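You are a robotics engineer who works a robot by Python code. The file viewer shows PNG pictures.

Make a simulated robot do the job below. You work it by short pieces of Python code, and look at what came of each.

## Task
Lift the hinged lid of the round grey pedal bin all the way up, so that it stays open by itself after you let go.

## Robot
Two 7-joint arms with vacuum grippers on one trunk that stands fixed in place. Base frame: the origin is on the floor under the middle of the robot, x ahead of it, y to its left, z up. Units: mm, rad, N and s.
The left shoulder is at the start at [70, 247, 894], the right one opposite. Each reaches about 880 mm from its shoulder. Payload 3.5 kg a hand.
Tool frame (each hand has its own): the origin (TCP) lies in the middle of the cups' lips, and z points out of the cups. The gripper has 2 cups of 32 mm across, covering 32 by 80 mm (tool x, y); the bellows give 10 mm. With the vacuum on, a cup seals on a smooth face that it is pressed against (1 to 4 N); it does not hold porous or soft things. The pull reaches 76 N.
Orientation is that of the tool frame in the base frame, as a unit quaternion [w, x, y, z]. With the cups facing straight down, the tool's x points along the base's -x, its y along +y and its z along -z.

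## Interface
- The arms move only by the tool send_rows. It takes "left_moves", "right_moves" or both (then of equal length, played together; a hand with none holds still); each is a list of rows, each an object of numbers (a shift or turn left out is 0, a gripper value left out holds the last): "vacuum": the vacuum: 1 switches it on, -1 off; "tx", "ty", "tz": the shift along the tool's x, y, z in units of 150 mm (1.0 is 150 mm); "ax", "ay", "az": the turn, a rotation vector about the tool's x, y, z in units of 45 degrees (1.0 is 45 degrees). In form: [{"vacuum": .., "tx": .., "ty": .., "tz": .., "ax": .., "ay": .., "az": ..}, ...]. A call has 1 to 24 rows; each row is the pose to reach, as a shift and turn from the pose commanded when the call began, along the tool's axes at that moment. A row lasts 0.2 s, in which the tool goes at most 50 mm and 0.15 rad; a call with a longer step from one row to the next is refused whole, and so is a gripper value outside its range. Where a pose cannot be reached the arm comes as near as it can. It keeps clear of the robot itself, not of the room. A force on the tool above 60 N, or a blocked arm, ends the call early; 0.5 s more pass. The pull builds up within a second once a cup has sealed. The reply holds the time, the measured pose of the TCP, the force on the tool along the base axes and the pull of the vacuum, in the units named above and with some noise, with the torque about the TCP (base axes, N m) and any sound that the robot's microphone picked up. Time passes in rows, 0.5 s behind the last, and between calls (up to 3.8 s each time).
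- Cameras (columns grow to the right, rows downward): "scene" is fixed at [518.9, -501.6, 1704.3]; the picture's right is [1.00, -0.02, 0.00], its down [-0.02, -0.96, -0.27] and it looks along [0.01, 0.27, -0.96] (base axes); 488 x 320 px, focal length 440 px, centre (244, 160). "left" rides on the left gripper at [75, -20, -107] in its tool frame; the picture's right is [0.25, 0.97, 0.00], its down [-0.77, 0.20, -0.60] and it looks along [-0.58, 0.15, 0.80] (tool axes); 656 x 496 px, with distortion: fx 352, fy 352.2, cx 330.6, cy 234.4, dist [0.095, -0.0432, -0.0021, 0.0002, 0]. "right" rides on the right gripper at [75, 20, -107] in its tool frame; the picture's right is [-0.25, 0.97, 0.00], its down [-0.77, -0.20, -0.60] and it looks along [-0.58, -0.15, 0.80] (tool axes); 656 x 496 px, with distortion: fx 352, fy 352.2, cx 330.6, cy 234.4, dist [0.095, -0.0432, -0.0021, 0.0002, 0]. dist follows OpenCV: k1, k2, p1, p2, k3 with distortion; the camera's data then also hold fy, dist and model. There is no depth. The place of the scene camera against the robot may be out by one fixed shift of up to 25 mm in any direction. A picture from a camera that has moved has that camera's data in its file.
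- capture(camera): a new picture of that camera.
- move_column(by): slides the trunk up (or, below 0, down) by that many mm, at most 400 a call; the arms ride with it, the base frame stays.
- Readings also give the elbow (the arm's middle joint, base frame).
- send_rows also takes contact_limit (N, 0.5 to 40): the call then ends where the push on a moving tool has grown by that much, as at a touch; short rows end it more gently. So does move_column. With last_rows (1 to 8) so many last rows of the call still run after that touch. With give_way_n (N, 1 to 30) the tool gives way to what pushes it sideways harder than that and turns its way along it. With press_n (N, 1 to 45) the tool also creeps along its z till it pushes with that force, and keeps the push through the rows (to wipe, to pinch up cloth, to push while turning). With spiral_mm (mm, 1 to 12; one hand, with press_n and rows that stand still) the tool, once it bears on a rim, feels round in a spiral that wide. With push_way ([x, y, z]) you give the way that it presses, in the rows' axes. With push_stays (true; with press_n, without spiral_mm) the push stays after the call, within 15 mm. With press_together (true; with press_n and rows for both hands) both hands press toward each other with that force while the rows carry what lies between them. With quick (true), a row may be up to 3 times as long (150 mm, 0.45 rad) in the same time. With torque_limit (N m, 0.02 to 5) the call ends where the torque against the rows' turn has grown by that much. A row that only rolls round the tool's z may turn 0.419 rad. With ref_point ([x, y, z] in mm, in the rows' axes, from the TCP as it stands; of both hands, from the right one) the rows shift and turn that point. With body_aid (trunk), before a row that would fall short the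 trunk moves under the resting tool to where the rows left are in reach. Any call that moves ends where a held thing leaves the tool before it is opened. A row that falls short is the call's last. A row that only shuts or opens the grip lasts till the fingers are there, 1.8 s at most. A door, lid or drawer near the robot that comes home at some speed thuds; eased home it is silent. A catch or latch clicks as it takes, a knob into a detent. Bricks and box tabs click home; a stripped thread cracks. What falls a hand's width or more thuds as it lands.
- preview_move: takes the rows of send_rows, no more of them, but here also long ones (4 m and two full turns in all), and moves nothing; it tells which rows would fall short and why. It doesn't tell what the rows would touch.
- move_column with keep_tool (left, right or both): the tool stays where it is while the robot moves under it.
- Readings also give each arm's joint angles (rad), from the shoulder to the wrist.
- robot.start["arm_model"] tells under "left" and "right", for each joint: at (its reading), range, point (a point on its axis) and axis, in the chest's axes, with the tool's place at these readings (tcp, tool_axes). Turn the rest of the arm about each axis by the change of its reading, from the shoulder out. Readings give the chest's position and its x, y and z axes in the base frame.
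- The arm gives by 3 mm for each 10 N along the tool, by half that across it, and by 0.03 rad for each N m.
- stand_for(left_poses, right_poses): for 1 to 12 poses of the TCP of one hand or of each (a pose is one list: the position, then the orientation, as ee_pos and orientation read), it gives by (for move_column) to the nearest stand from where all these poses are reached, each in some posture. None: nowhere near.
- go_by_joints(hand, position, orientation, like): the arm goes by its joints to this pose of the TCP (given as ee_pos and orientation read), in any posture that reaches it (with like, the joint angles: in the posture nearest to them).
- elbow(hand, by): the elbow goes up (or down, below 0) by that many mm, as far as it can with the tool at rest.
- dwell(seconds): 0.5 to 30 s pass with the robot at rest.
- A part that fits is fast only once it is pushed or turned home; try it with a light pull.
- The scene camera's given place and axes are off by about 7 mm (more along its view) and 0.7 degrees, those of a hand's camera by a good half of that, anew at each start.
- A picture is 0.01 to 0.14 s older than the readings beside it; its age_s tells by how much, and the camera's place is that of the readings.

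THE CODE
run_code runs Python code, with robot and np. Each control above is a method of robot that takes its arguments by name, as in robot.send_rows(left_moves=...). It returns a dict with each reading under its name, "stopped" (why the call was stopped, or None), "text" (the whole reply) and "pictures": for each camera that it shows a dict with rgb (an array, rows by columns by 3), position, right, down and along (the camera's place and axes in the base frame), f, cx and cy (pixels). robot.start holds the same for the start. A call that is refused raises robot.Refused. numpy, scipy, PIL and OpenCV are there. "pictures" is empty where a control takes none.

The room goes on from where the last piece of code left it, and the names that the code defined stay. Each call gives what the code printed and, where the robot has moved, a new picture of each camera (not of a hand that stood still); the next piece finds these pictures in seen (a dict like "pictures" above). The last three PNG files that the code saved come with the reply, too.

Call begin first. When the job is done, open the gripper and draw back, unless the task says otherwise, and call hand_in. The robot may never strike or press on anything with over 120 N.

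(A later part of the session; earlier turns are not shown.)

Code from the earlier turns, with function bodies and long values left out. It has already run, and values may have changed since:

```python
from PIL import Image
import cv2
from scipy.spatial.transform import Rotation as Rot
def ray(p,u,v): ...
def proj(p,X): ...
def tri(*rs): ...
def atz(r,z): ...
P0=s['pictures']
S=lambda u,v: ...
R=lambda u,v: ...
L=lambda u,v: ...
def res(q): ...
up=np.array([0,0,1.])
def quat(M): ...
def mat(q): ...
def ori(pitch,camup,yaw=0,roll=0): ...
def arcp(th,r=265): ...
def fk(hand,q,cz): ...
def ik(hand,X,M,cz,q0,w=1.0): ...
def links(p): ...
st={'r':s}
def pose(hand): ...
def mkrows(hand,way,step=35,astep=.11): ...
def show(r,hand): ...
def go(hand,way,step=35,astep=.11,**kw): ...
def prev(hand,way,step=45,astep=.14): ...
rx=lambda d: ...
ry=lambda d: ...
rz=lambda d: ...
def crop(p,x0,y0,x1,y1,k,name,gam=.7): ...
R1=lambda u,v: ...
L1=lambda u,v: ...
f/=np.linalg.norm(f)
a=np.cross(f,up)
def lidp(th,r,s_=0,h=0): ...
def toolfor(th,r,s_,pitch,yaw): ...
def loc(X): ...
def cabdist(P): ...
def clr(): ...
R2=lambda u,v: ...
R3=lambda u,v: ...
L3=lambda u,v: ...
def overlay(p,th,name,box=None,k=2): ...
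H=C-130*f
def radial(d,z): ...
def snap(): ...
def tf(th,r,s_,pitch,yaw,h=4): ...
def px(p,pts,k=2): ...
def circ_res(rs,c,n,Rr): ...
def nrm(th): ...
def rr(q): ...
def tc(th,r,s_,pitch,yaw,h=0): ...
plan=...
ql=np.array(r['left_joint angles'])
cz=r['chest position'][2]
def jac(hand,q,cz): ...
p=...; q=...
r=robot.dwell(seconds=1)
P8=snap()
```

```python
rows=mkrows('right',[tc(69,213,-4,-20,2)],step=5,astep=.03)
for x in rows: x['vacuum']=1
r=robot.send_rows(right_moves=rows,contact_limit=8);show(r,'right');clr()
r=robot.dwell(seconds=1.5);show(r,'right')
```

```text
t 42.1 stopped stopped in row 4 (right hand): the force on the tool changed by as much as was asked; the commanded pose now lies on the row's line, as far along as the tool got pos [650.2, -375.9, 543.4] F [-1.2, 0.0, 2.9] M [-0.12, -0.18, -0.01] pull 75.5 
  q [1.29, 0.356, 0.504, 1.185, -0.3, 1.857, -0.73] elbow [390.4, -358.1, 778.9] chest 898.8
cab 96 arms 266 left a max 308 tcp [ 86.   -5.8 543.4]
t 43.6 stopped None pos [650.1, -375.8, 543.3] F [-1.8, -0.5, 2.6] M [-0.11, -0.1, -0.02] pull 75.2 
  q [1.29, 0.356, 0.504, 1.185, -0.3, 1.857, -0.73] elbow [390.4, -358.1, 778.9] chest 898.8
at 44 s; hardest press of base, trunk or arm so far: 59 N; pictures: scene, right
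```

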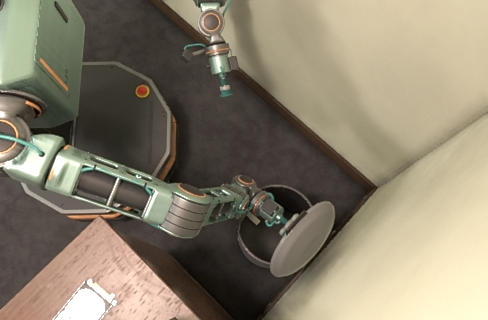

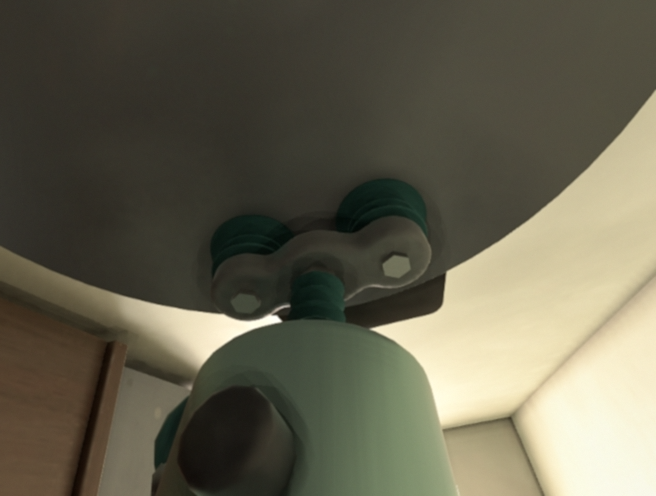

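```python
def state():
    X,M=pose('right');d=X-H;th=np.degrees(np.arctan2(d[2],d@f));F=np.array(st['r']['right_contact_force'])
    t=np.radians(th);er=f*np.cos(t)+up*np.sin(t)
    print('  theta %.1f r %.1f pitch %.1f | F radial %.1f axial %.1f opening %.1f'%(th,np.hypot(d[2],d@f),-np.degrees(np.arcsin(M[2,2])),F@er,F@a,F@nrm(th)))
    return th,F@er,F@a,F@nrm(th)
def swing(deg,dr=0,da=0,dp=0,lim=5,step=3):
    X,M=pose('right');w=[];n=max(1,int(np.ceil(abs(deg)*3.75/step)))
    d=X-H;d=d-(d@a)*a;er=d/np.linalg.norm(d)
    for i in range(1,n+1):
        Q=Rot.from_rotvec(a*np.radians(deg*i/n)).as_matrix();Qp=Rot.from_rotvec(a*np.radians(dp*i/n)).as_matrix()
        w.append((H+Q@(X-H+(er*dr+a*da)*i/n),Qp@Q@M))
    r=go('right',w,step=20,contact_limit=lim);stop=r['stopped']
    r=robot.dwell(seconds=.6);st['r']=r;clr();state();return stop
state()
stp=swing(6,dr=.5,dp=-3)
if not stp: stp=swing(6,dp=-2)
```

```text
theta 66.3 r 214.4 pitch -17.8 | F radial 2.8 axial -1.6 opening 0.2
t 45.6 stopped None pos [666.3, -389.6, 551.1] F [-3.6, 0.7, -0.7] M [0.41, 0.37, 0.0] pull 75.7 
  q [1.323, 0.41, 0.557, 1.211, -0.298, 1.765, -0.759] elbow [385.0, -372.8, 788.5] chest 898.8
cab 95 arms 273 left a max 308 tcp [ 64.7  -4.5 551.2]
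  theta 72.4 r 214.2 pitch -13.6 | F radial 0.4 axial -1.4 opening -3.8
t 48.4 stopped None pos [680.0, -405.4, 556.6] F [-2.4, 0.4, -1.7] M [0.51, 0.25, -0.01] pull 75.0 
  q [1.339, 0.466, 0.623, 1.218, -0.288, 1.662, -0.792] elbow [381.9, -389.2, 796.9] chest 898.8
cab 92 arms 284 left a max 308 tcp [ 43.9  -6.3 556.6]
  theta 78.2 r 214.1 pitch -9.4 | F radial -0.9 axial -2.1 opening -3.0
at 49 s; hardest press of base, trunk or arm so far: 59 N; pictures: scene, right
```

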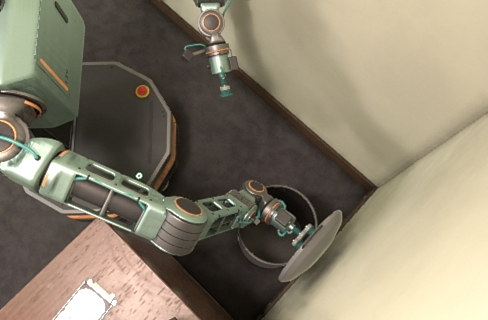

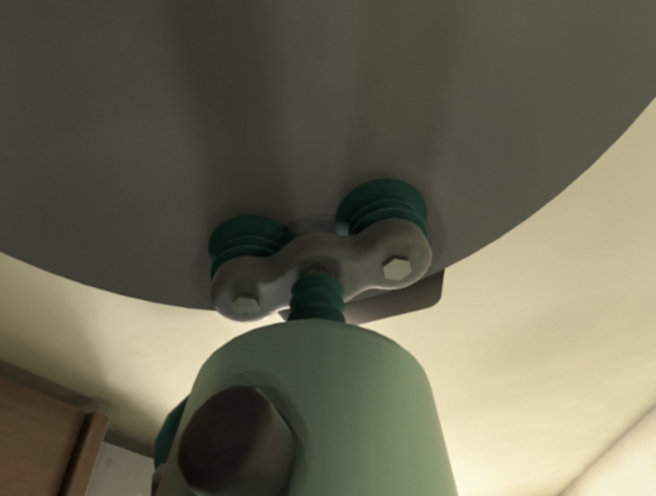

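```python
stp=swing(5,dp=4)
if not stp: stp=swing(5,lim=4)
P9=snap();overlay(P9['left'],88,'c.png')
```

```text
t 50.2 stopped stopped in row 4 (right hand): the force on the tool changed by as much as was asked; the commanded pose now lies on the row's line, as far along as the tool got pos [685.2, -409.0, 556.2] F [0.4, -1.9, -3.6] M [-0.05, -0.09, 0.03] pull 75.4 
  q [1.347, 0.49, 0.654, 1.232, -0.279, 1.623, -0.806] elbow [382.5, -398.9, 803.0] chest 898.8
cab 90 arms 286 left a max 308 tcp [ 37.7  -5.3 556.2]
  theta 79.8 r 212.6 pitch -7.1 | F radial -4.3 axial -2.6 opening 0.9
at 51 s; hardest press of base, trunk or arm so far: 59 N; pictures: scene, right, c.png
```

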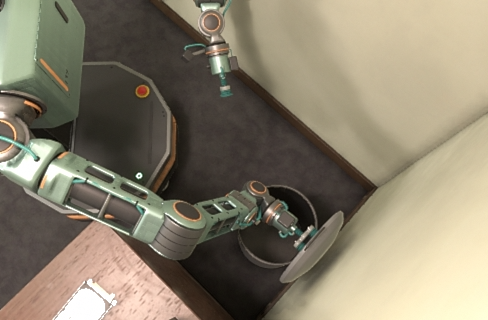

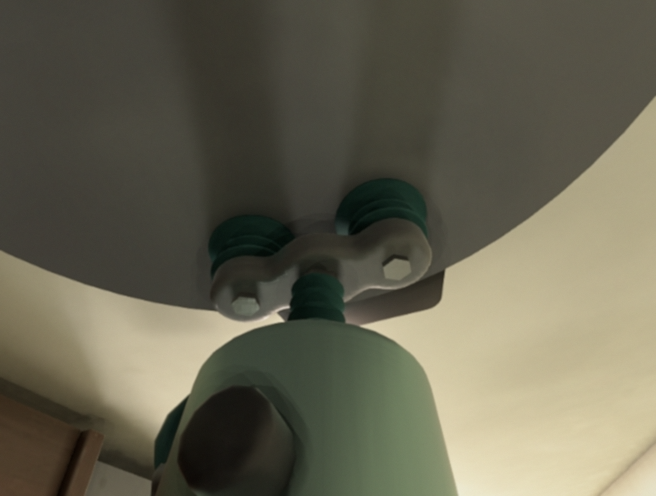

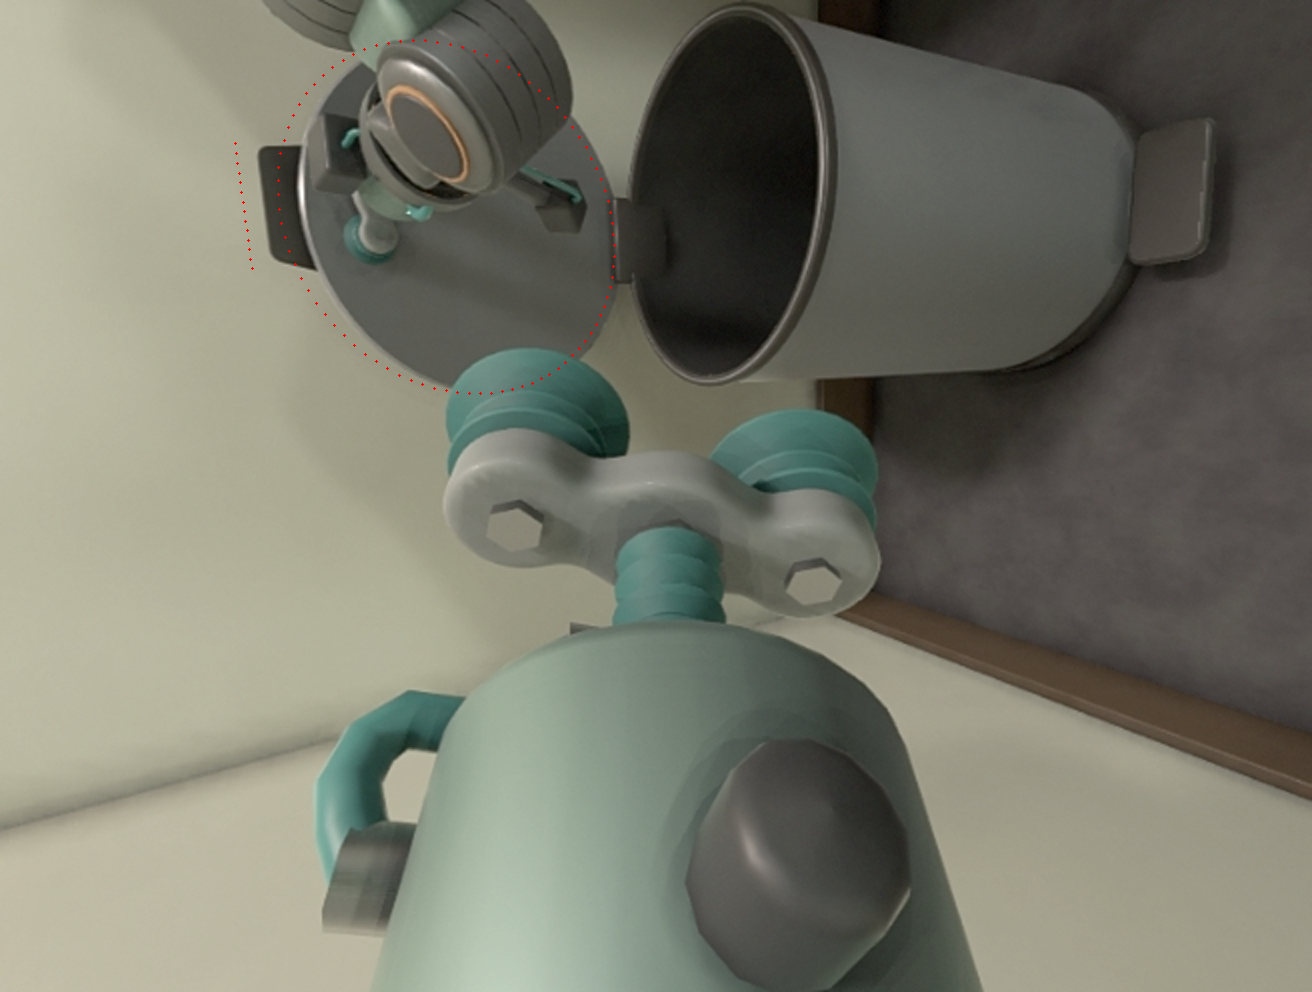

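```python
def trimstep(deg,lim=5):
    th,Fr,Fa,Fo=state()
    Ma=np.array(st['r']['right_moment'])@a
    return swing(deg,dr=float(np.clip(Fr/6,-1,1))-.25,da=float(np.clip(Fa/8,-.6,.6)),lim=lim,step=2.5)
for i in range(3):
    stp=trimstep(3)
    if stp: break
P10=snap();overlay(P10['left'],89,'c.png')
```

```text
theta 79.8 r 212.6 pitch -7.1 | F radial -4.3 axial -2.6 opening 0.9
t 52.1 stopped None pos [692.4, -417.1, 557.9] F [-1.5, -3.3, -3.7] M [-0.07, -0.31, 0.18] pull 75.7 
  q [1.347, 0.525, 0.714, 1.237, -0.262, 1.555, -0.833] elbow [376.4, -408.8, 806.6] chest 898.8
cab 86 arms 293 left a max 308 tcp [ 27.1  -6.2 557.9]
  theta 82.7 r 212.6 pitch -4.1 | F radial -3.4 axial -3.4 opening 1.4
  theta 82.7 r 212.6 pitch -4.1 | F radial -3.4 axial -3.4 opening 1.4
t 54.1 stopped None pos [701.1, -424.1, 559.4] F [1.9, 0.3, -4.0] M [-0.02, -0.34, -0.04] pull 75.7 
  q [1.342, 0.565, 0.785, 1.239, -0.236, 1.485, -0.859] elbow [370.2, -416.5, 807.2] chest 898.8
cab 79 arms 300 left a max 308 tcp [ 16.   -5.1 559.4]
  theta 85.7 r 213.0 pitch -1.0 | F radial -3.3 axial 0.3 opening 1.0
  theta 85.7 r 213.0 pitch -1.0 | F radial -3.3 axial 0.3 opening 1.0
t 56.4 stopped stopped in row 5 (right hand): the force on the tool changed by as much as was asked; the commanded pose now lies on the row's line, as far along as the tool got pos [709.0, -431.6, 558.2] F [0.1, -1.0, -1.1] M [-0.07, -0.14, 0.08] pull 75.2 
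  q [1.333, 0.593, 0.852, 1.229, -0.204, 1.421, -0.878] elbow [364.9, -424.6, 805.7] chest 898.9
cab 72 arms 309 left a max 308 tcp [  4.8  -5.  558.2]
  theta 88.7 r 211.3 pitch 1.8 | F radial -1.0 axial -3.6 opening 0.1
at 57 s; hardest press of base, trunk or arm so far: 59 N; pictures: scene, right, c.png
```

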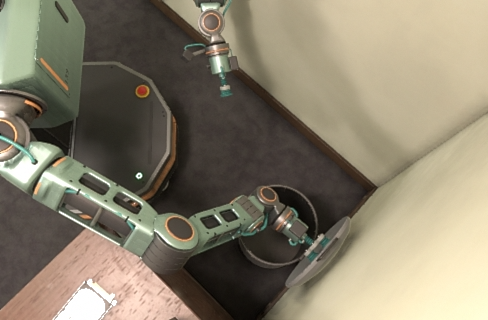

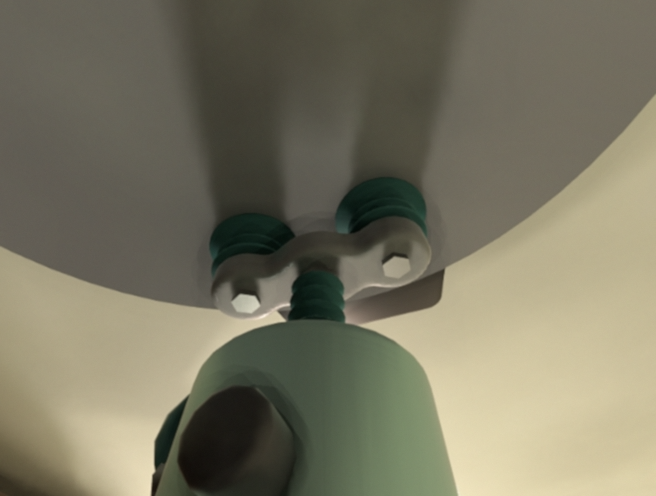

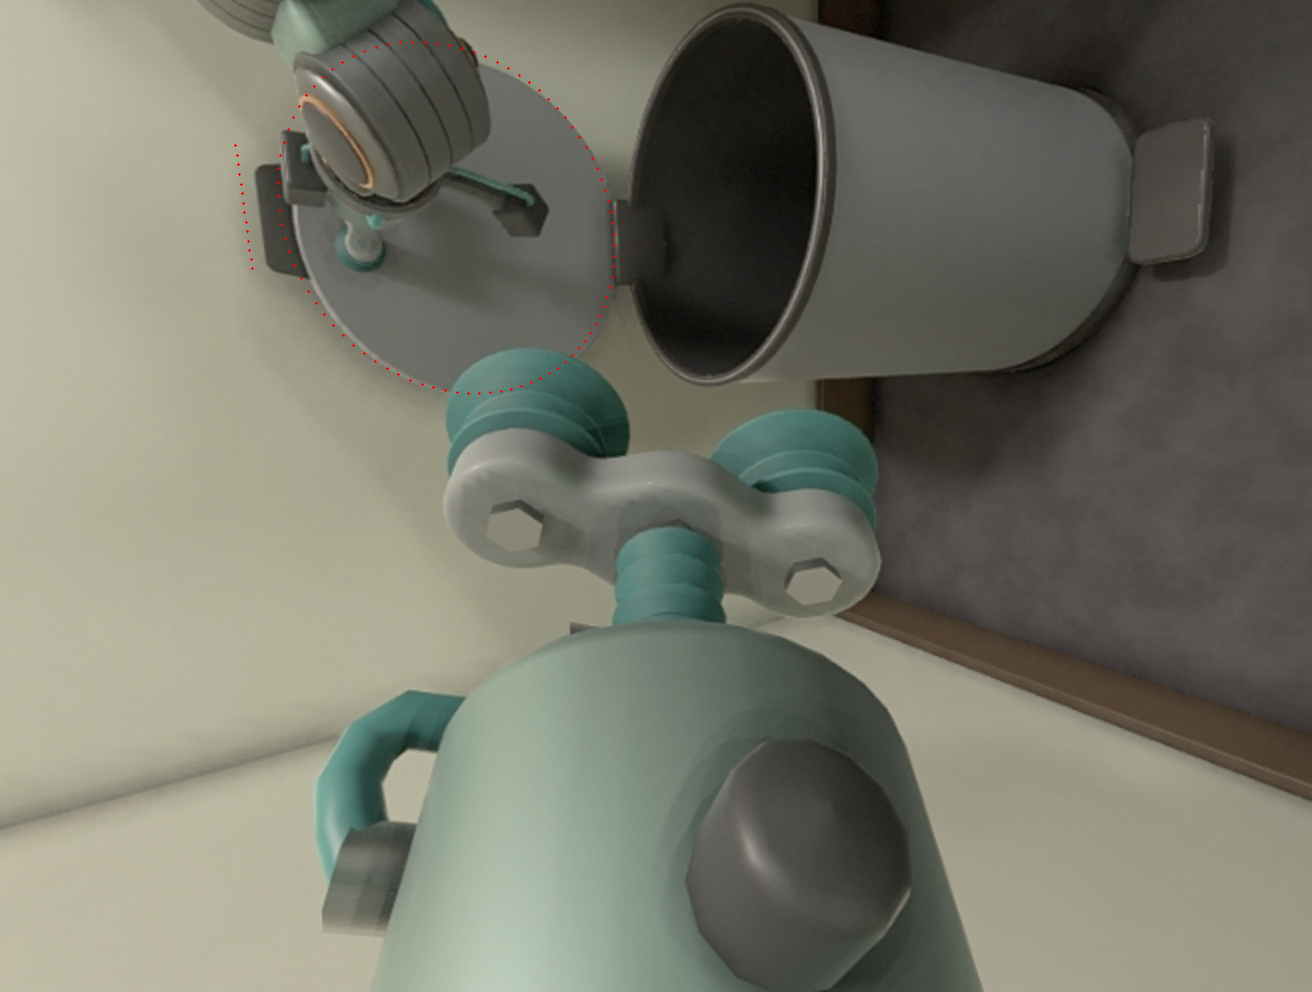

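```python
r=st['r'];q=np.array(r['right_joint angles']);cz=r['chest position'][2]
for i in range(20):
    n=np.linalg.svd(jac('right',q,cz))[2][-1]
    if (fk('right',q+.01*n,cz)[0][3]-fk('right',q,cz)[0][3])[2]<0:n=-n
    q=q+.04*n
    if i%4==3:
        p,_=fk('right',q,cz);print(q,p[3].round(),cabdist(links(p)).min().round())
r=robot.elbow(hand='right',by=25);show(r,'right');clr();state()
```

```text
[ 1.35  0.59  0.84  1.24 -0.09  1.42 -0.77] [ 368. -425.  811.] 78.0
[ 1.37  0.58  0.83  1.24  0.02  1.42 -0.66] [ 372. -422.  815.] 84.0
[ 1.38  0.56  0.83  1.23  0.14  1.42 -0.55] [ 375. -418.  819.] 89.0
[ 1.39  0.55  0.82  1.23  0.25  1.42 -0.44] [ 378. -413.  822.] 93.0
[ 1.4   0.53  0.81  1.22  0.37  1.41 -0.33] [ 382. -407.  824.] 98.0
t 58.3 stopped None pos [709.0, -431.9, 558.3] F [0.9, -0.3, -0.7] M [0.08, -0.25, -0.01] pull 75.6 
  q [1.405, 0.508, 0.808, 1.203, 0.449, 1.4, -0.25] elbow [383.6, -403.0, 823.4] chest 899.3
cab 102 arms 308 left a max 308 tcp [  4.8  -5.2 558.3]
  theta 88.7 r 211.4 pitch 1.8 | F radial -0.7 axial 0.4 opening 0.8
at 58 s; hardest press of base, trunk or arm so far: 59 N; pictures: scene
```

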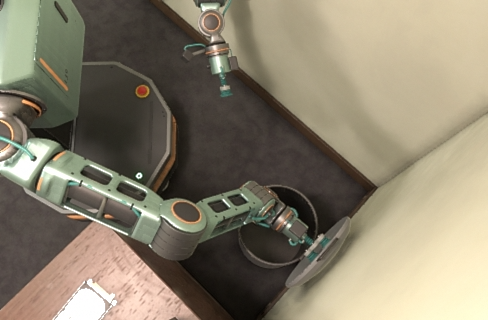

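```python
def cabnow():
    r=st['r'];return cabdist(links(fk('right',r['right_joint angles'],r['chest position'][2])[0])).min()
for i in range(4):
    stp=trimstep(2)
    th,Fr,Fa,Fo=state()
    if Fo<-2 or cabnow()<78: break
P11=snap();overlay(P11['left'],th,'c.png')
```

```text
theta 88.7 r 211.4 pitch 1.8 | F radial -0.7 axial 0.4 opening 0.8
t 59.3 stopped None pos [713.4, -436.4, 558.4] F [-0.8, 1.6, -1.5] M [-0.01, -0.24, -0.06] pull 75.2 
  q [1.422, 0.506, 0.803, 1.19, 0.503, 1.342, -0.201] elbow [387.8, -403.2, 828.8] chest 897.1
cab 104 arms 315 left a max 308 tcp [ -1.5  -5.4 558.4]
  theta 90.4 r 211.4 pitch 3.9 | F radial -0.6 axial 2.4 opening -2.4
  theta 90.4 r 211.4 pitch 3.9 | F radial -0.6 axial 2.4 opening -2.4
at 60 s; hardest press of base, trunk or arm so far: 59 N; pictures: scene, right, c.png
```

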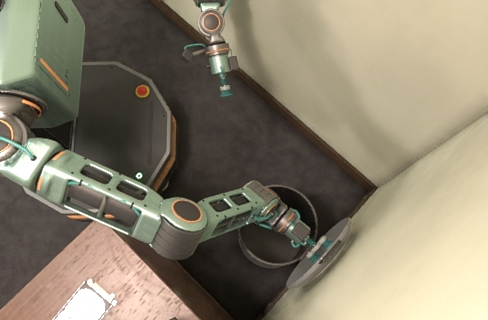

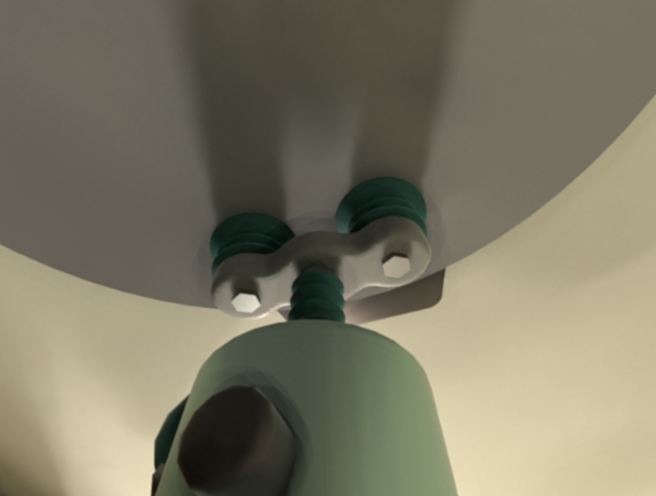

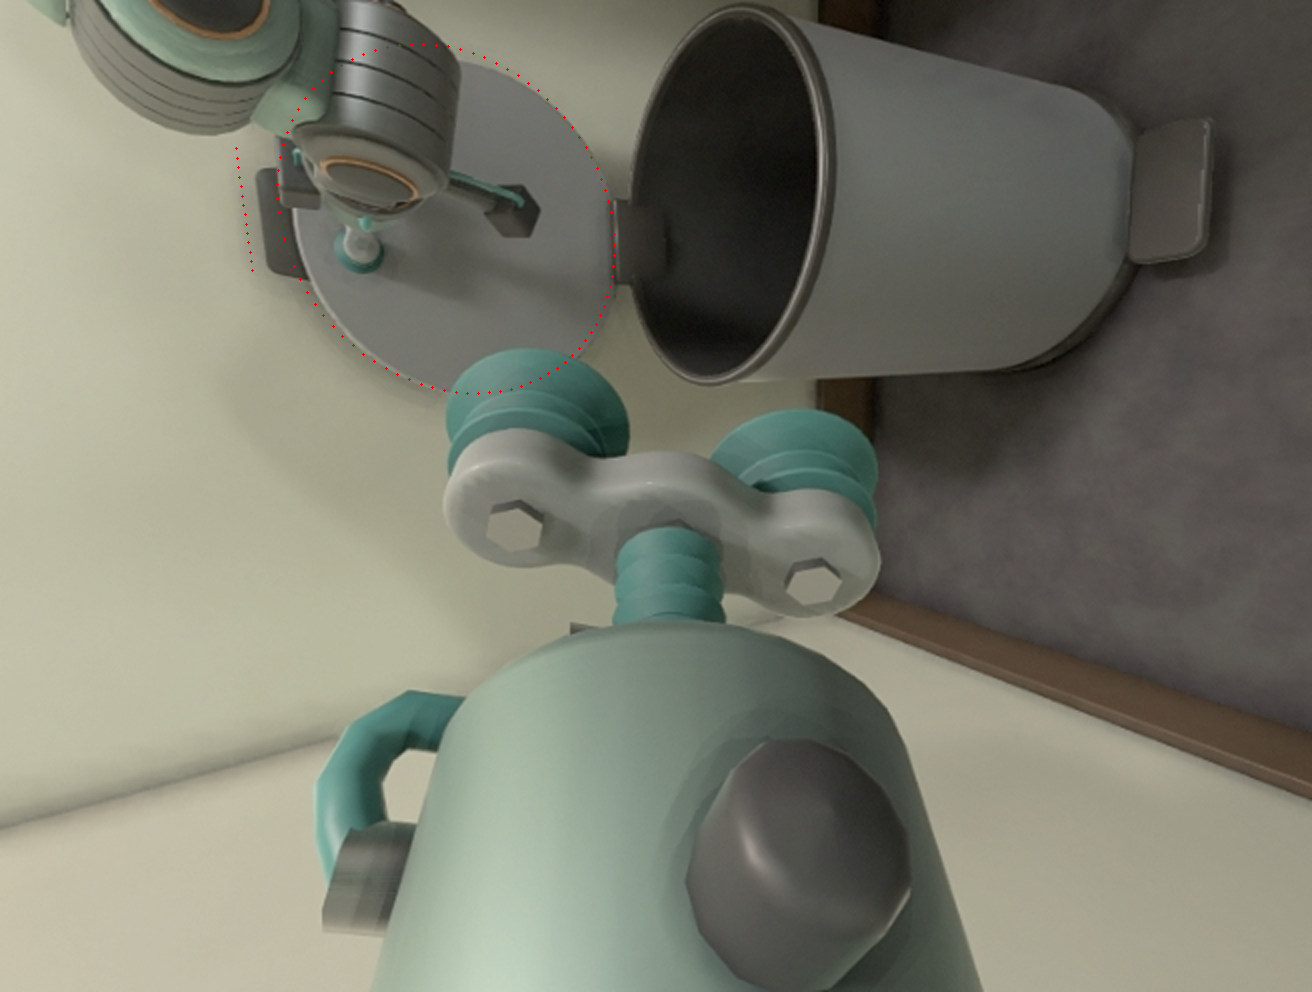

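```python
r=robot.dwell(seconds=2);show(r,'right');state()
for i in range(4):
    stp=trimstep(1.2,lim=5)
    r=robot.dwell(seconds=1.5);st['r']=r
    th,Fr,Fa,Fo=state()
    if Fo<-2.5 or cabnow()<78: break
P12=snap();overlay(P12['left'],th,'c.png')
```

```text
t 61.9 stopped None pos [713.5, -436.6, 558.4] F [0.6, 3.5, -1.0] M [0.01, -0.2, -0.04] pull 75.7 
  q [1.422, 0.506, 0.806, 1.189, 0.504, 1.342, -0.201] elbow [387.8, -403.2, 828.8] chest 897.2
  theta 90.5 r 211.4 pitch 3.9 | F radial -1.0 axial 2.9 opening -2.0
  theta 90.5 r 211.4 pitch 3.9 | F radial -1.0 axial 2.9 opening -2.0
t 63.0 stopped stopped in row 2 (right hand): the force on the tool changed by as much as was asked; the commanded pose now lies on the row's line, as far along as the tool got pos [713.7, -436.7, 558.3] F [-0.1, 0.8, -0.3] M [-0.05, -0.34, 0.0] pull 76.2 
  q [1.422, 0.506, 0.808, 1.189, 0.506, 1.339, -0.202] elbow [387.8, -403.2, 828.8] chest 897.2
cab 104 arms 314 left a max 308 tcp [ -1.9  -5.4 558.3]
  theta 90.5 r 211.3 pitch 4.1 | F radial -0.7 axial -1.0 opening -1.4
  theta 90.5 r 211.3 pitch 4.2 | F radial -0.4 axial -1.3 opening -0.6
  theta 90.5 r 211.3 pitch 4.2 | F radial -0.4 axial -1.3 opening -0.6
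t 66.0 stopped stopped in row 2 (right hand): the force on the tool changed by as much as was asked; the commanded pose now lies on the row's line, as far along as the tool got pos [713.7, -436.8, 558.2] F [-1.0, -0.6, -0.6] M [-0.09, -0.4, 0.01] pull 75.2 
  q [1.422, 0.508, 0.813, 1.19, 0.51, 1.335, -0.202] elbow [387.4, -399.8, 827.3] chest 897.2
cab 104 arms 315 left a max 308 tcp [ -1.9  -5.4 558.2]
  theta 90.5 r 211.2 pitch 4.7 | F radial -1.2 axial 0.3 opening 0.2
  theta 90.5 r 211.2 pitch 4.9 | F radial -1.2 axial -0.5 opening 0.1
  theta 90.5 r 211.2 pitch 4.9 | F radial -1.2 axial -0.5 opening 0.1
t 69.2 stopped stopped in row 2 (right hand): the force on the tool changed by as much as was asked; the commanded pose now lies on the row's line, as far along as the tool got pos [713.7, -436.7, 558.1] F [-1.1, -0.5, -1.2] M [-0.05, -0.4, 0.19] pull 75.4 
  q [1.424, 0.511, 0.819, 1.194, 0.515, 1.328, -0.204] elbow [387.3, -402.5, 828.2] chest 897.2
cab 104 arms 314 left a max 308 tcp [ -1.9  -5.5 558.1]
  theta 90.5 r 211.1 pitch 5.2 | F radial -0.5 axial -0.1 opening 0.1
  theta 90.5 r 211.0 pitch 5.2 | F radial -1.6 axial -0.1 opening -0.3
  theta 90.5 r 211.0 pitch 5.2 | F radial -1.6 axial -0.1 opening -0.3
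t 72.3 stopped stopped in row 2 (right hand): the force on the tool changed by as much as was asked; the commanded pose now lies on the row's line, as far along as the tool got pos [713.7, -436.7, 557.9] F [-0.7, -1.4, -0.8] M [-0.07, -0.39, 0.0] pull 75.2 
  q [1.426, 0.515, 0.82, 1.197, 0.517, 1.321, -0.204] elbow [384.9, -403.3, 833.6] chest 897.2
cab 104 arms 314 left a max 308 tcp [ -2.   -5.5 557.9]
  theta 90.5 r 210.9 pitch 5.7 | F radial -0.5 axial -2.2 opening -1.8
  theta 90.6 r 211.1 pitch 5.8 | F radial -0.4 axial -2.7 opening -1.2
at 74 s; hardest press of base, trunk or arm so far: 59 N; pictures: scene, right, c.png
```

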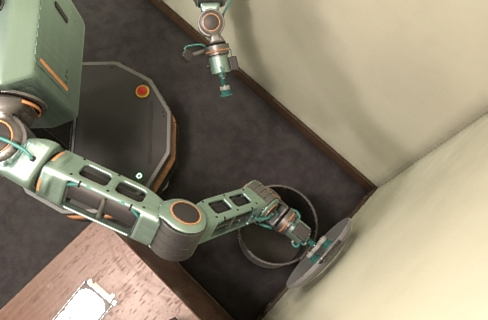

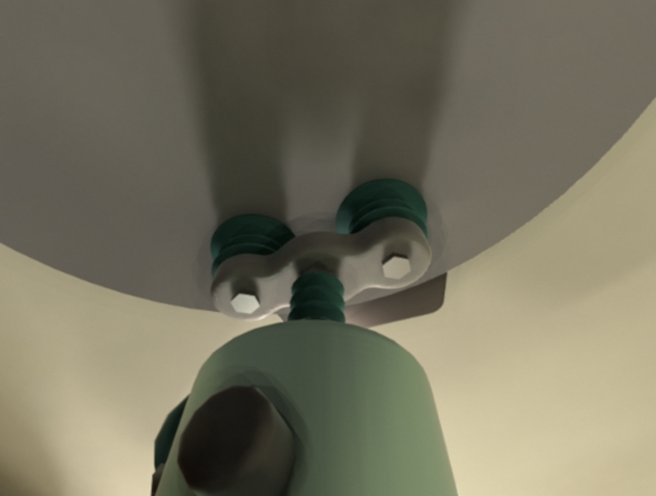

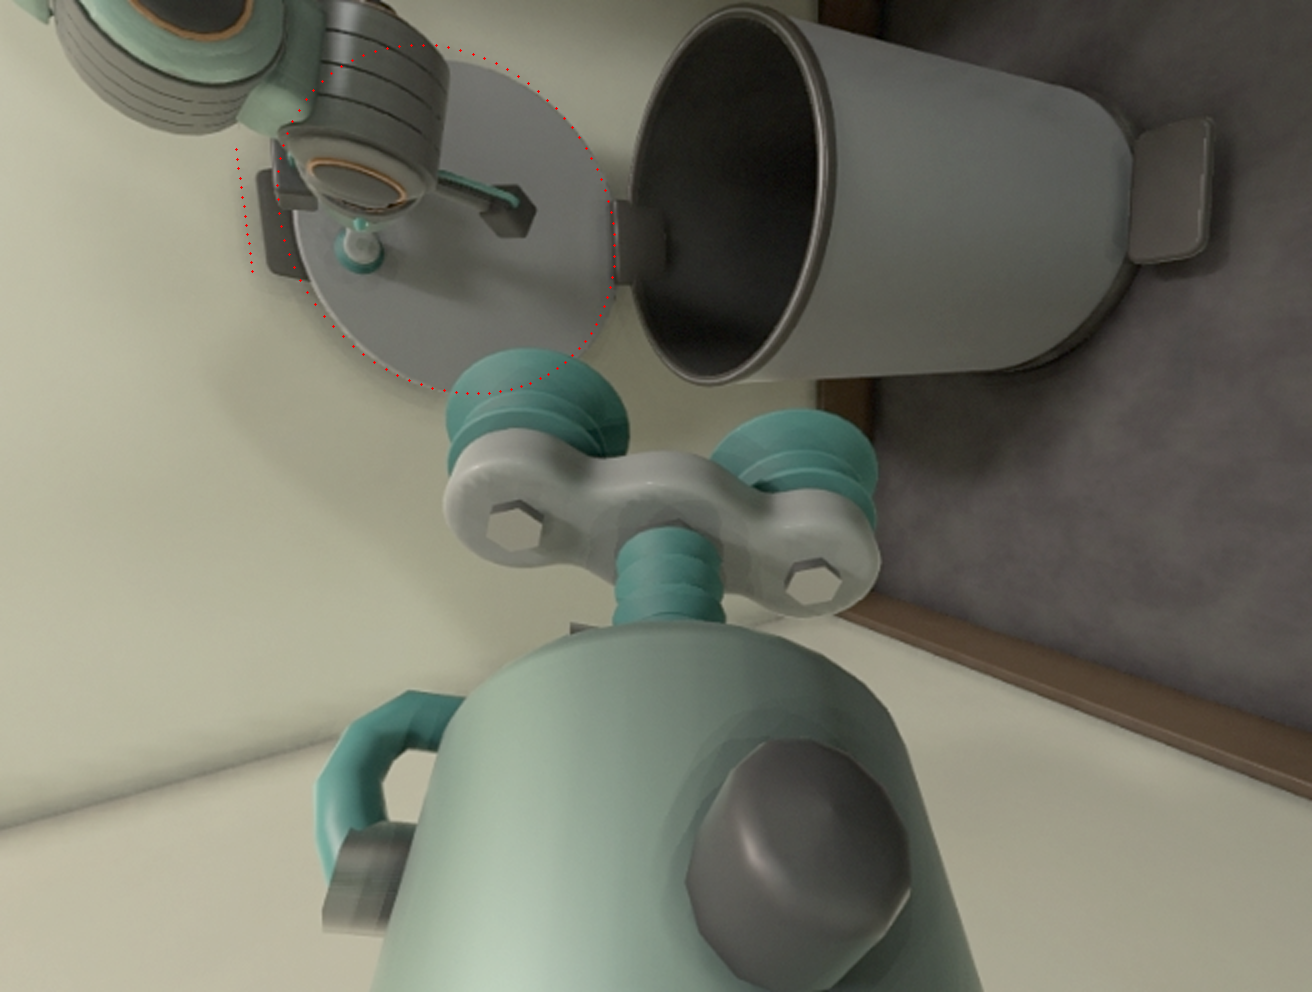

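```python
r=robot.send_rows(right_moves=[{'vacuum':-1}]*5);show(r,'right')
r=robot.dwell(seconds=1);show(r,'right')
X,M=pose('right')
go('right',[(X+20*f,M)],step=2,contact_limit=5);clr()
r=robot.dwell(seconds=2);show(r,'right')
P13=snap();overlay(P13['left'],93,'c.png')
```

```text
t 76.1 stopped None pos [714.0, -435.9, 557.5] F [-0.1, 1.0, -0.3] M [0.01, 0.0, -0.03] pull 0.1 
  q [1.433, 0.52, 0.831, 1.204, 0.527, 1.304, -0.213] elbow [386.4, -402.0, 834.9] chest 897.2
t 77.1 stopped None pos [714.0, -435.9, 557.5] F [-0.7, 0.4, -0.4] M [0.03, 0.04, 0.0] pull 0.0 
  q [1.433, 0.52, 0.831, 1.204, 0.527, 1.304, -0.213] elbow [386.4, -402.0, 834.9] chest 897.2
t 79.6 stopped None pos [698.2, -422.2, 559.7] F [-0.5, -0.1, 0.5] M [0.0, -0.02, 0.02] pull 0.1 
  q [1.421, 0.545, 0.883, 1.283, 0.569, 1.377, -0.208] elbow [381.5, -411.3, 829.9] chest 898.1
cab 101 arms 297 left a max 308 tcp [ 19.3  -5.8 559.7]
t 81.6 stopped None pos [698.2, -422.3, 559.7] F [-0.3, -0.4, 0.0] M [0.01, 0.0, -0.01] pull 0.1 
  q [1.421, 0.545, 0.883, 1.283, 0.569, 1.377, -0.208] elbow [381.5, -411.3, 829.9] chest 898.1
at 82 s; hardest press of base, trunk or arm so far: 59 N; pictures: scene, right, c.png
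```

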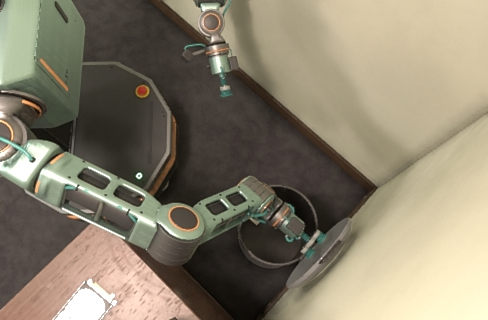

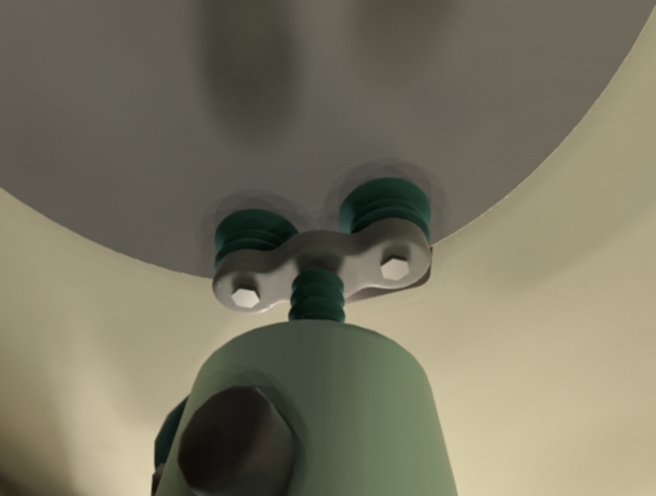

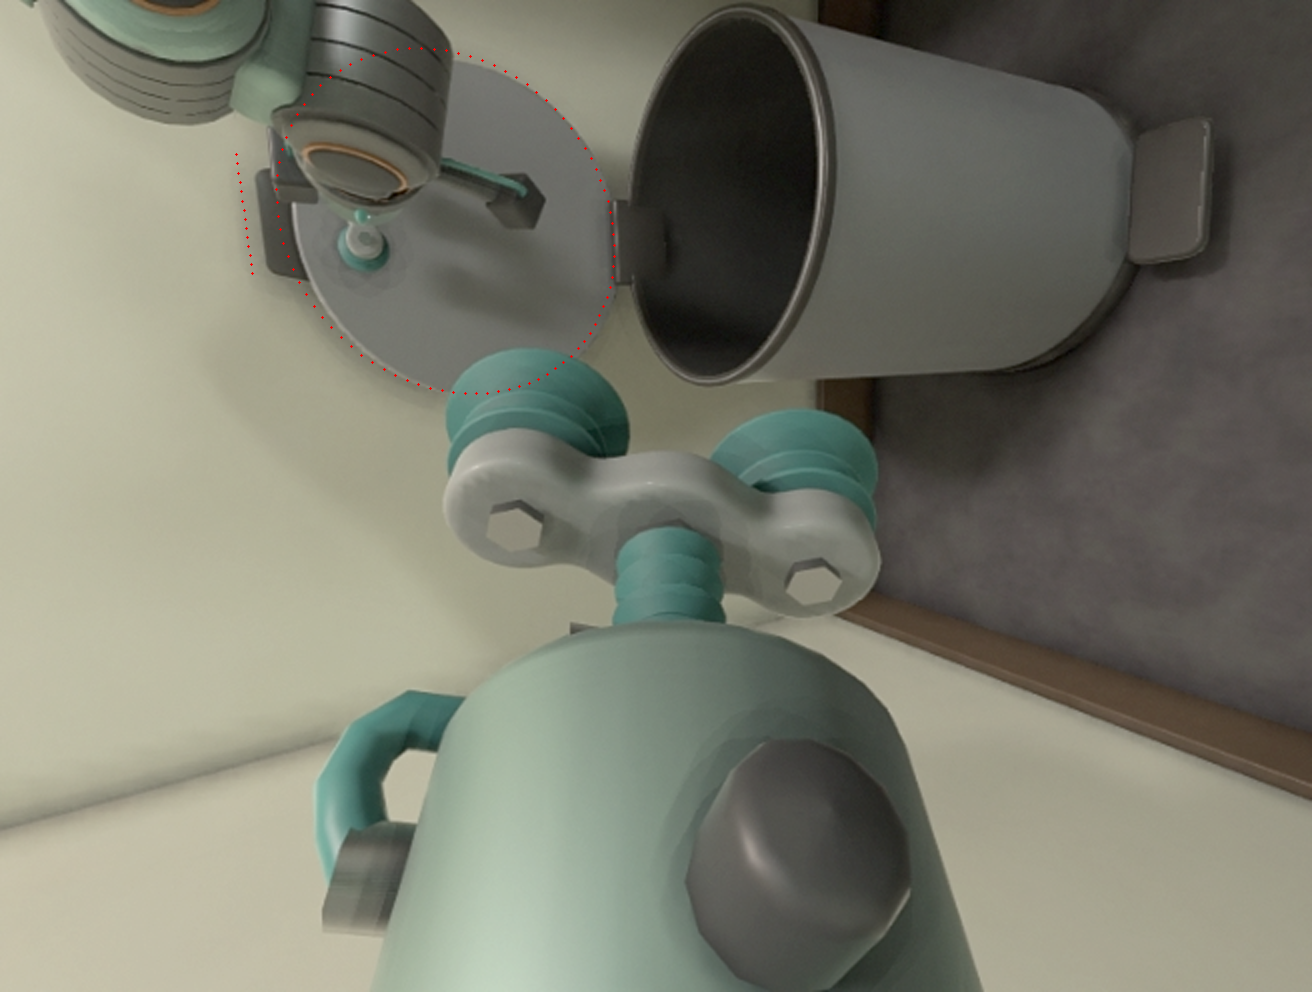

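```python
def lp(ff,aa,z): X=H+ff*f+aa*a;X[2]=z;return X
ws=[(lp(70,-10,580),ori(10,0,10)),(lp(130,-15,600),ori(16,0,18)),(lp(190,-20,610),ori(22,0,24))]
q=np.array(st['r']['right_joint angles']);ok=True
for X,M in ws:
    q,e=ik('right',X,M,898,q,1.5);p,_=fk('right',q,898);c=cabdist(links(p)).min();print(q,round(e,1),round(c),p[3].round());ok&=c>90
prev('right',ws)
if ok:
    for w in ws:
        r=go('right',[w],step=12,astep=.05);clr()
        if r['stopped'] or cabnow()<85: break
    A=snap()
    r=robot.dwell(seconds=15);show(r,'right')
    B=snap()
    crop(B['left'],100,0,640,220,2,'a.png')
    sc=robot.capture(camera='scene')['pictures']['scene'];crop(sc,200,150,380,310,6,'b.png')
    for k in A: print(k,np.abs(cv2.GaussianBlur(A[k]['rgb'],(0,0),2).astype(float)-cv2.GaussianBlur(B[k]['rgb'],(0,0),2)).max())
```

```text
[ 1.53  0.63  0.84  1.59  0.62  1.44 -0.21] 0.0 111 [ 370. -440.  865.]
[ 1.63  0.72  0.83  1.88  0.67  1.44 -0.22] 0.0 114 [ 355. -464.  894.]
[ 1.55  0.84  1.02  2.09  0.72  1.46 -0.37] 0.0 86 [ 327. -496.  878.]
every row is in reach
at 82 s; hardest press of base, trunk or arm so far: 59 N; pictures: scene
```

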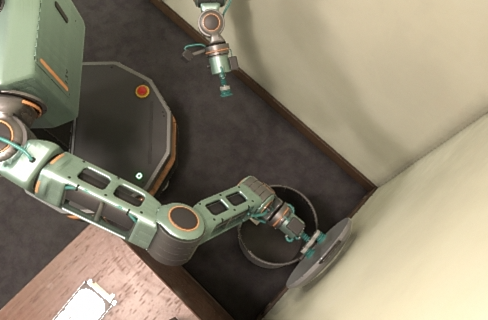

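```python
ws=[(lp(65,-5,595),ori(10,0,8)),(lp(115,0,650),ori(16,0,16)),(lp(150,0,700),ori(22,0,22))]
q=np.array(st['r']['right_joint angles']);ok=True
for X,M in ws:
    q,e=ik('right',X,M,898,q,1.5);p,_=fk('right',q,898);c=cabdist(links(p)).min();print(q,round(e,1),round(c),p[3].round());ok&=c>100
prev('right',ws)
if ok:
    for w in ws:
        r=go('right',[w],step=12,astep=.05);clr()
        if r['stopped'] or cabnow()<90: break
    A=snap()
    r=robot.dwell(seconds=15);show(r,'right')
    B=snap()
    crop(B['left'],100,0,640,220,2,'a.png')
    sc=robot.capture(camera='scene')['pictures']['scene'];crop(sc,200,150,380,310,6,'b.png')
    for k in A: print(k,np.abs(cv2.GaussianBlur(A[k]['rgb'],(0,0),2).astype(float)-cv2.GaussianBlur(B[k]['rgb'],(0,0),2)).max())
```

```text
[ 1.5   0.66  0.97  1.58  0.67  1.46 -0.25] 0.0 102 [ 365. -447.  859.]
[ 1.53  0.82  1.18  1.88  0.83  1.43 -0.35] 0.0 97 [ 333. -489.  876.]
[1.65 0.79 1.27 2.03 1.45 1.24 0.13] 0.1 136 [ 343. -479.  912.]
every row is in reach
at 82 s; hardest press of base, trunk or arm so far: 59 N; pictures: scene
```

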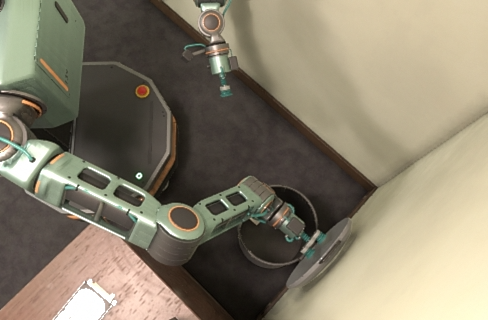

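```python
r=go('right',[(lp(55,-8,565),ori(6,0,6))],step=8,astep=.04);clr()
q0=np.array(st['r']['right_joint angles'])
Xe,Me=np.array([525,-290,590.]),ori(20,0,32)
qe,e=ik('right',Xe,Me,898,np.array([1.85,0.2,0.1,2.1,-0.3,1.6,-0.4]));print(qe,e)
pl,_=fk('left',st['r']['left_joint angles'],898)
for u in np.linspace(0,1,9):
    p,_=fk('right',q0+(qe-q0)*u,898)
    dl=np.linalg.norm(links(p)[:,None]-links(pl)[None],axis=2).min()
    print(loc(p[-1]),p[3].round(),round(cabdist(links(p)).min()),round(dl))
```

```text
t 83.0 stopped None pos [671.3, -399.2, 564.3] F [-0.3, 0.4, 0.6] M [0.0, 0.0, 0.03] pull 0.1 
  q [1.438, 0.581, 0.885, 1.438, 0.606, 1.489, -0.202] elbow [379.7, -422.7, 834.2] chest 898.1
cab 99 arms 275 left a max 308 tcp [ 54.6  -7.9 564.3]
[ 1.86  0.34  0.12  2.19 -0.29  1.55 -0.52] 0.004807787808328264
[ 53.5  -8.5 564.5] [ 376. -423.  837.] 99 275
[ 82.5  13.4 565.7] [ 383. -415.  851.] 112 254
[111.5  27.1 566.5] [ 389. -407.  866.] 123 238
[139.3  32.9 567.3] [ 394. -399.  881.] 132 229
[164.9  31.3 568.6] [ 398. -392.  897.] 141 228
[187.5  23.2 570.9] [ 401. -384.  913.] 150 234
[206.9   9.4 574.9] [ 403. -376.  930.] 158 243
[222.9  -8.9 581.1] [ 403. -369.  947.] 164 253
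[235.7 -30.9 590. ] [ 403. -361.  965.] 154 266
at 83 s; hardest press of base, trunk or arm so far: 59 N; pictures: scene, right
```

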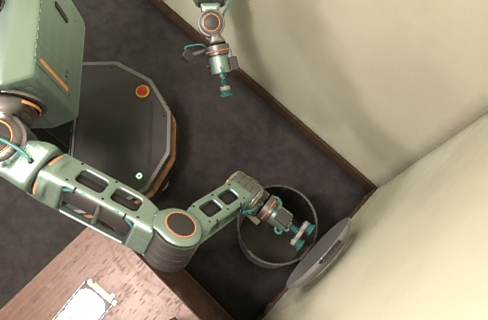

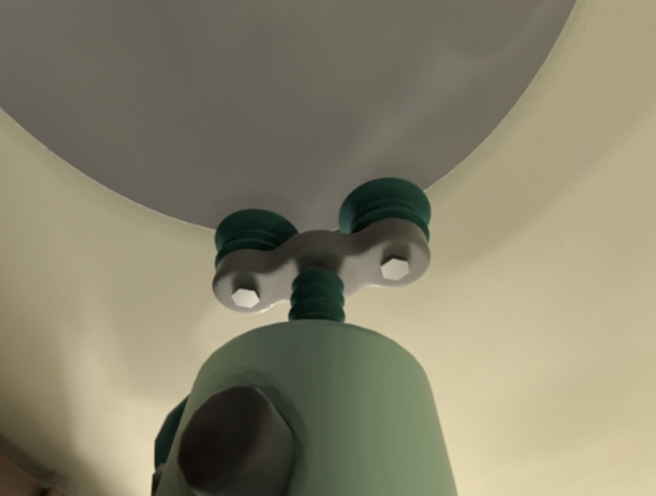

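```python
r=robot.go_by_joints(hand='right',position=list(map(float,Xe)),orientation=quat(Me),like=list(map(float,qe)));show(r,'right');clr()
A=snap()
r=robot.dwell(seconds=15);show(r,'right');print(r['left_pull'])
B=snap()
crop(B['left'],100,0,640,220,2,'a.png')
sc=robot.capture(camera='scene')['pictures']['scene']
Image.fromarray(np.hstack([P0['scene']['rgb'][150:310,200:380],sc['rgb'][150:310,200:380]])).resize((1440,640),Image.BICUBIC).save('b.png')
for k in A: print(k,np.abs(cv2.GaussianBlur(A[k]['rgb'],(0,0),2).astype(float)-cv2.GaussianBlur(B[k]['rgb'],(0,0),2)).max())
```

```text
t 84.7 stopped None pos [524.6, -290.3, 590.6] F [-0.2, 1.1, -0.2] M [0.0, 0.0, 0.01] pull 0.2 
  q [1.855, 0.347, 0.138, 2.189, -0.23, 1.553, -0.471] elbow [402.4, -362.3, 967.5] chest 899.2
cab 155 arms 266 left a max 308 tcp [235.8 -31.4 590.6]
t 99.7 stopped None pos [524.9, -289.9, 590.7] F [0.2, 0.7, 0.2] M [-0.01, -0.05, -0.03] pull 0.1 
  q [1.855, 0.347, 0.14, 2.189, -0.229, 1.553, -0.471] elbow [402.4, -362.3, 967.5] chest 899.2
0.0
right 24.0
left 12.0
at 100 s; hardest press of base, trunk or arm so far: 59 N; pictures: scene, right, a.png, b.png
```

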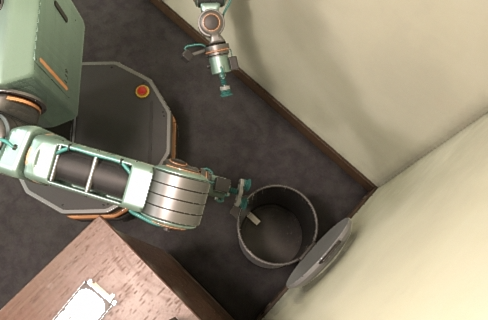

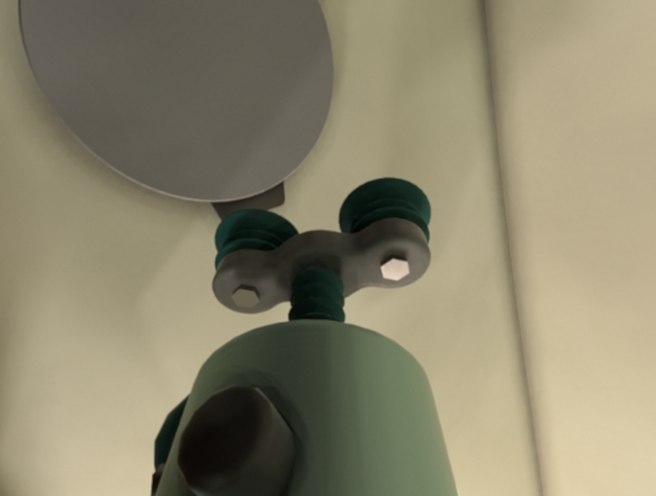

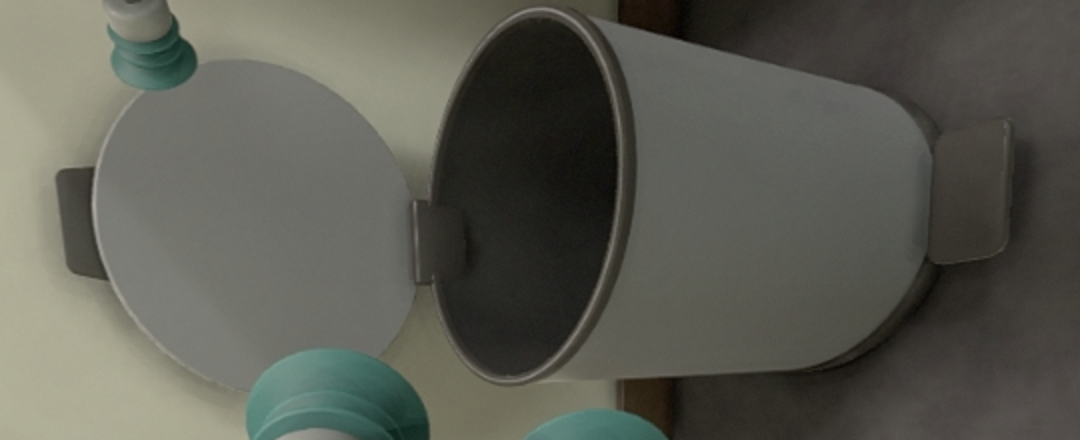

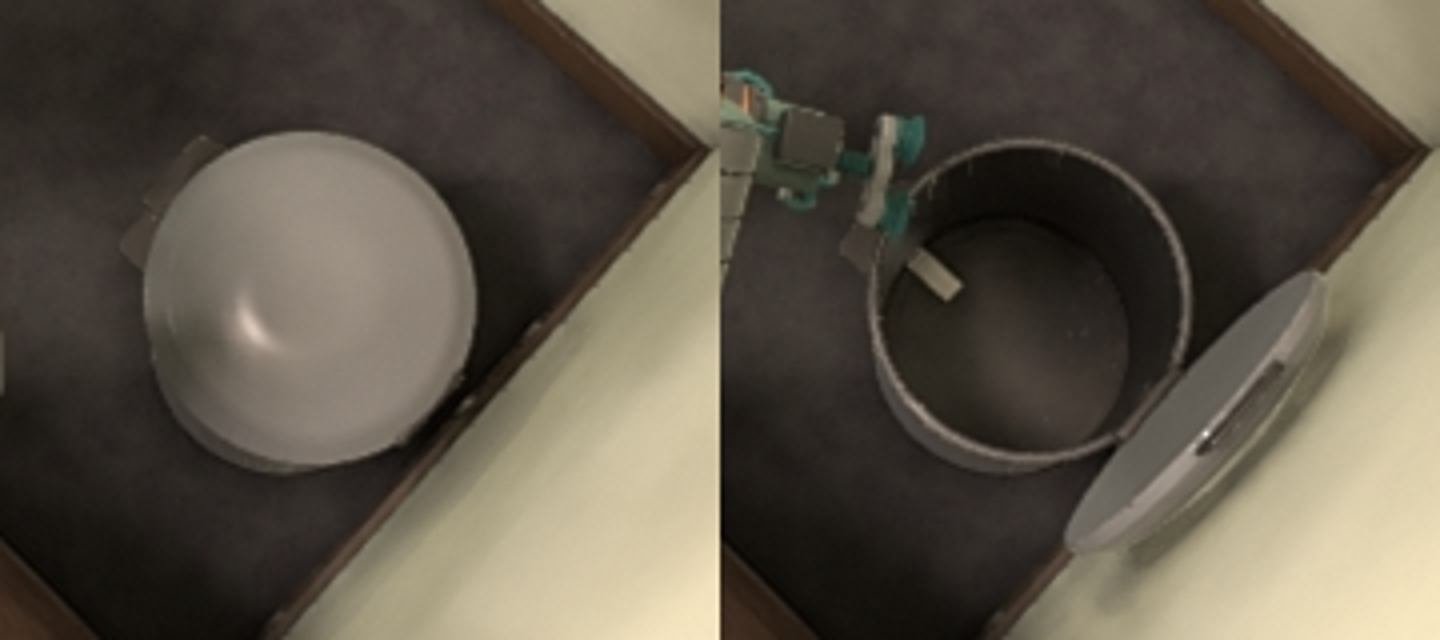

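Request:
hand_in()

```text
Handed in.
```

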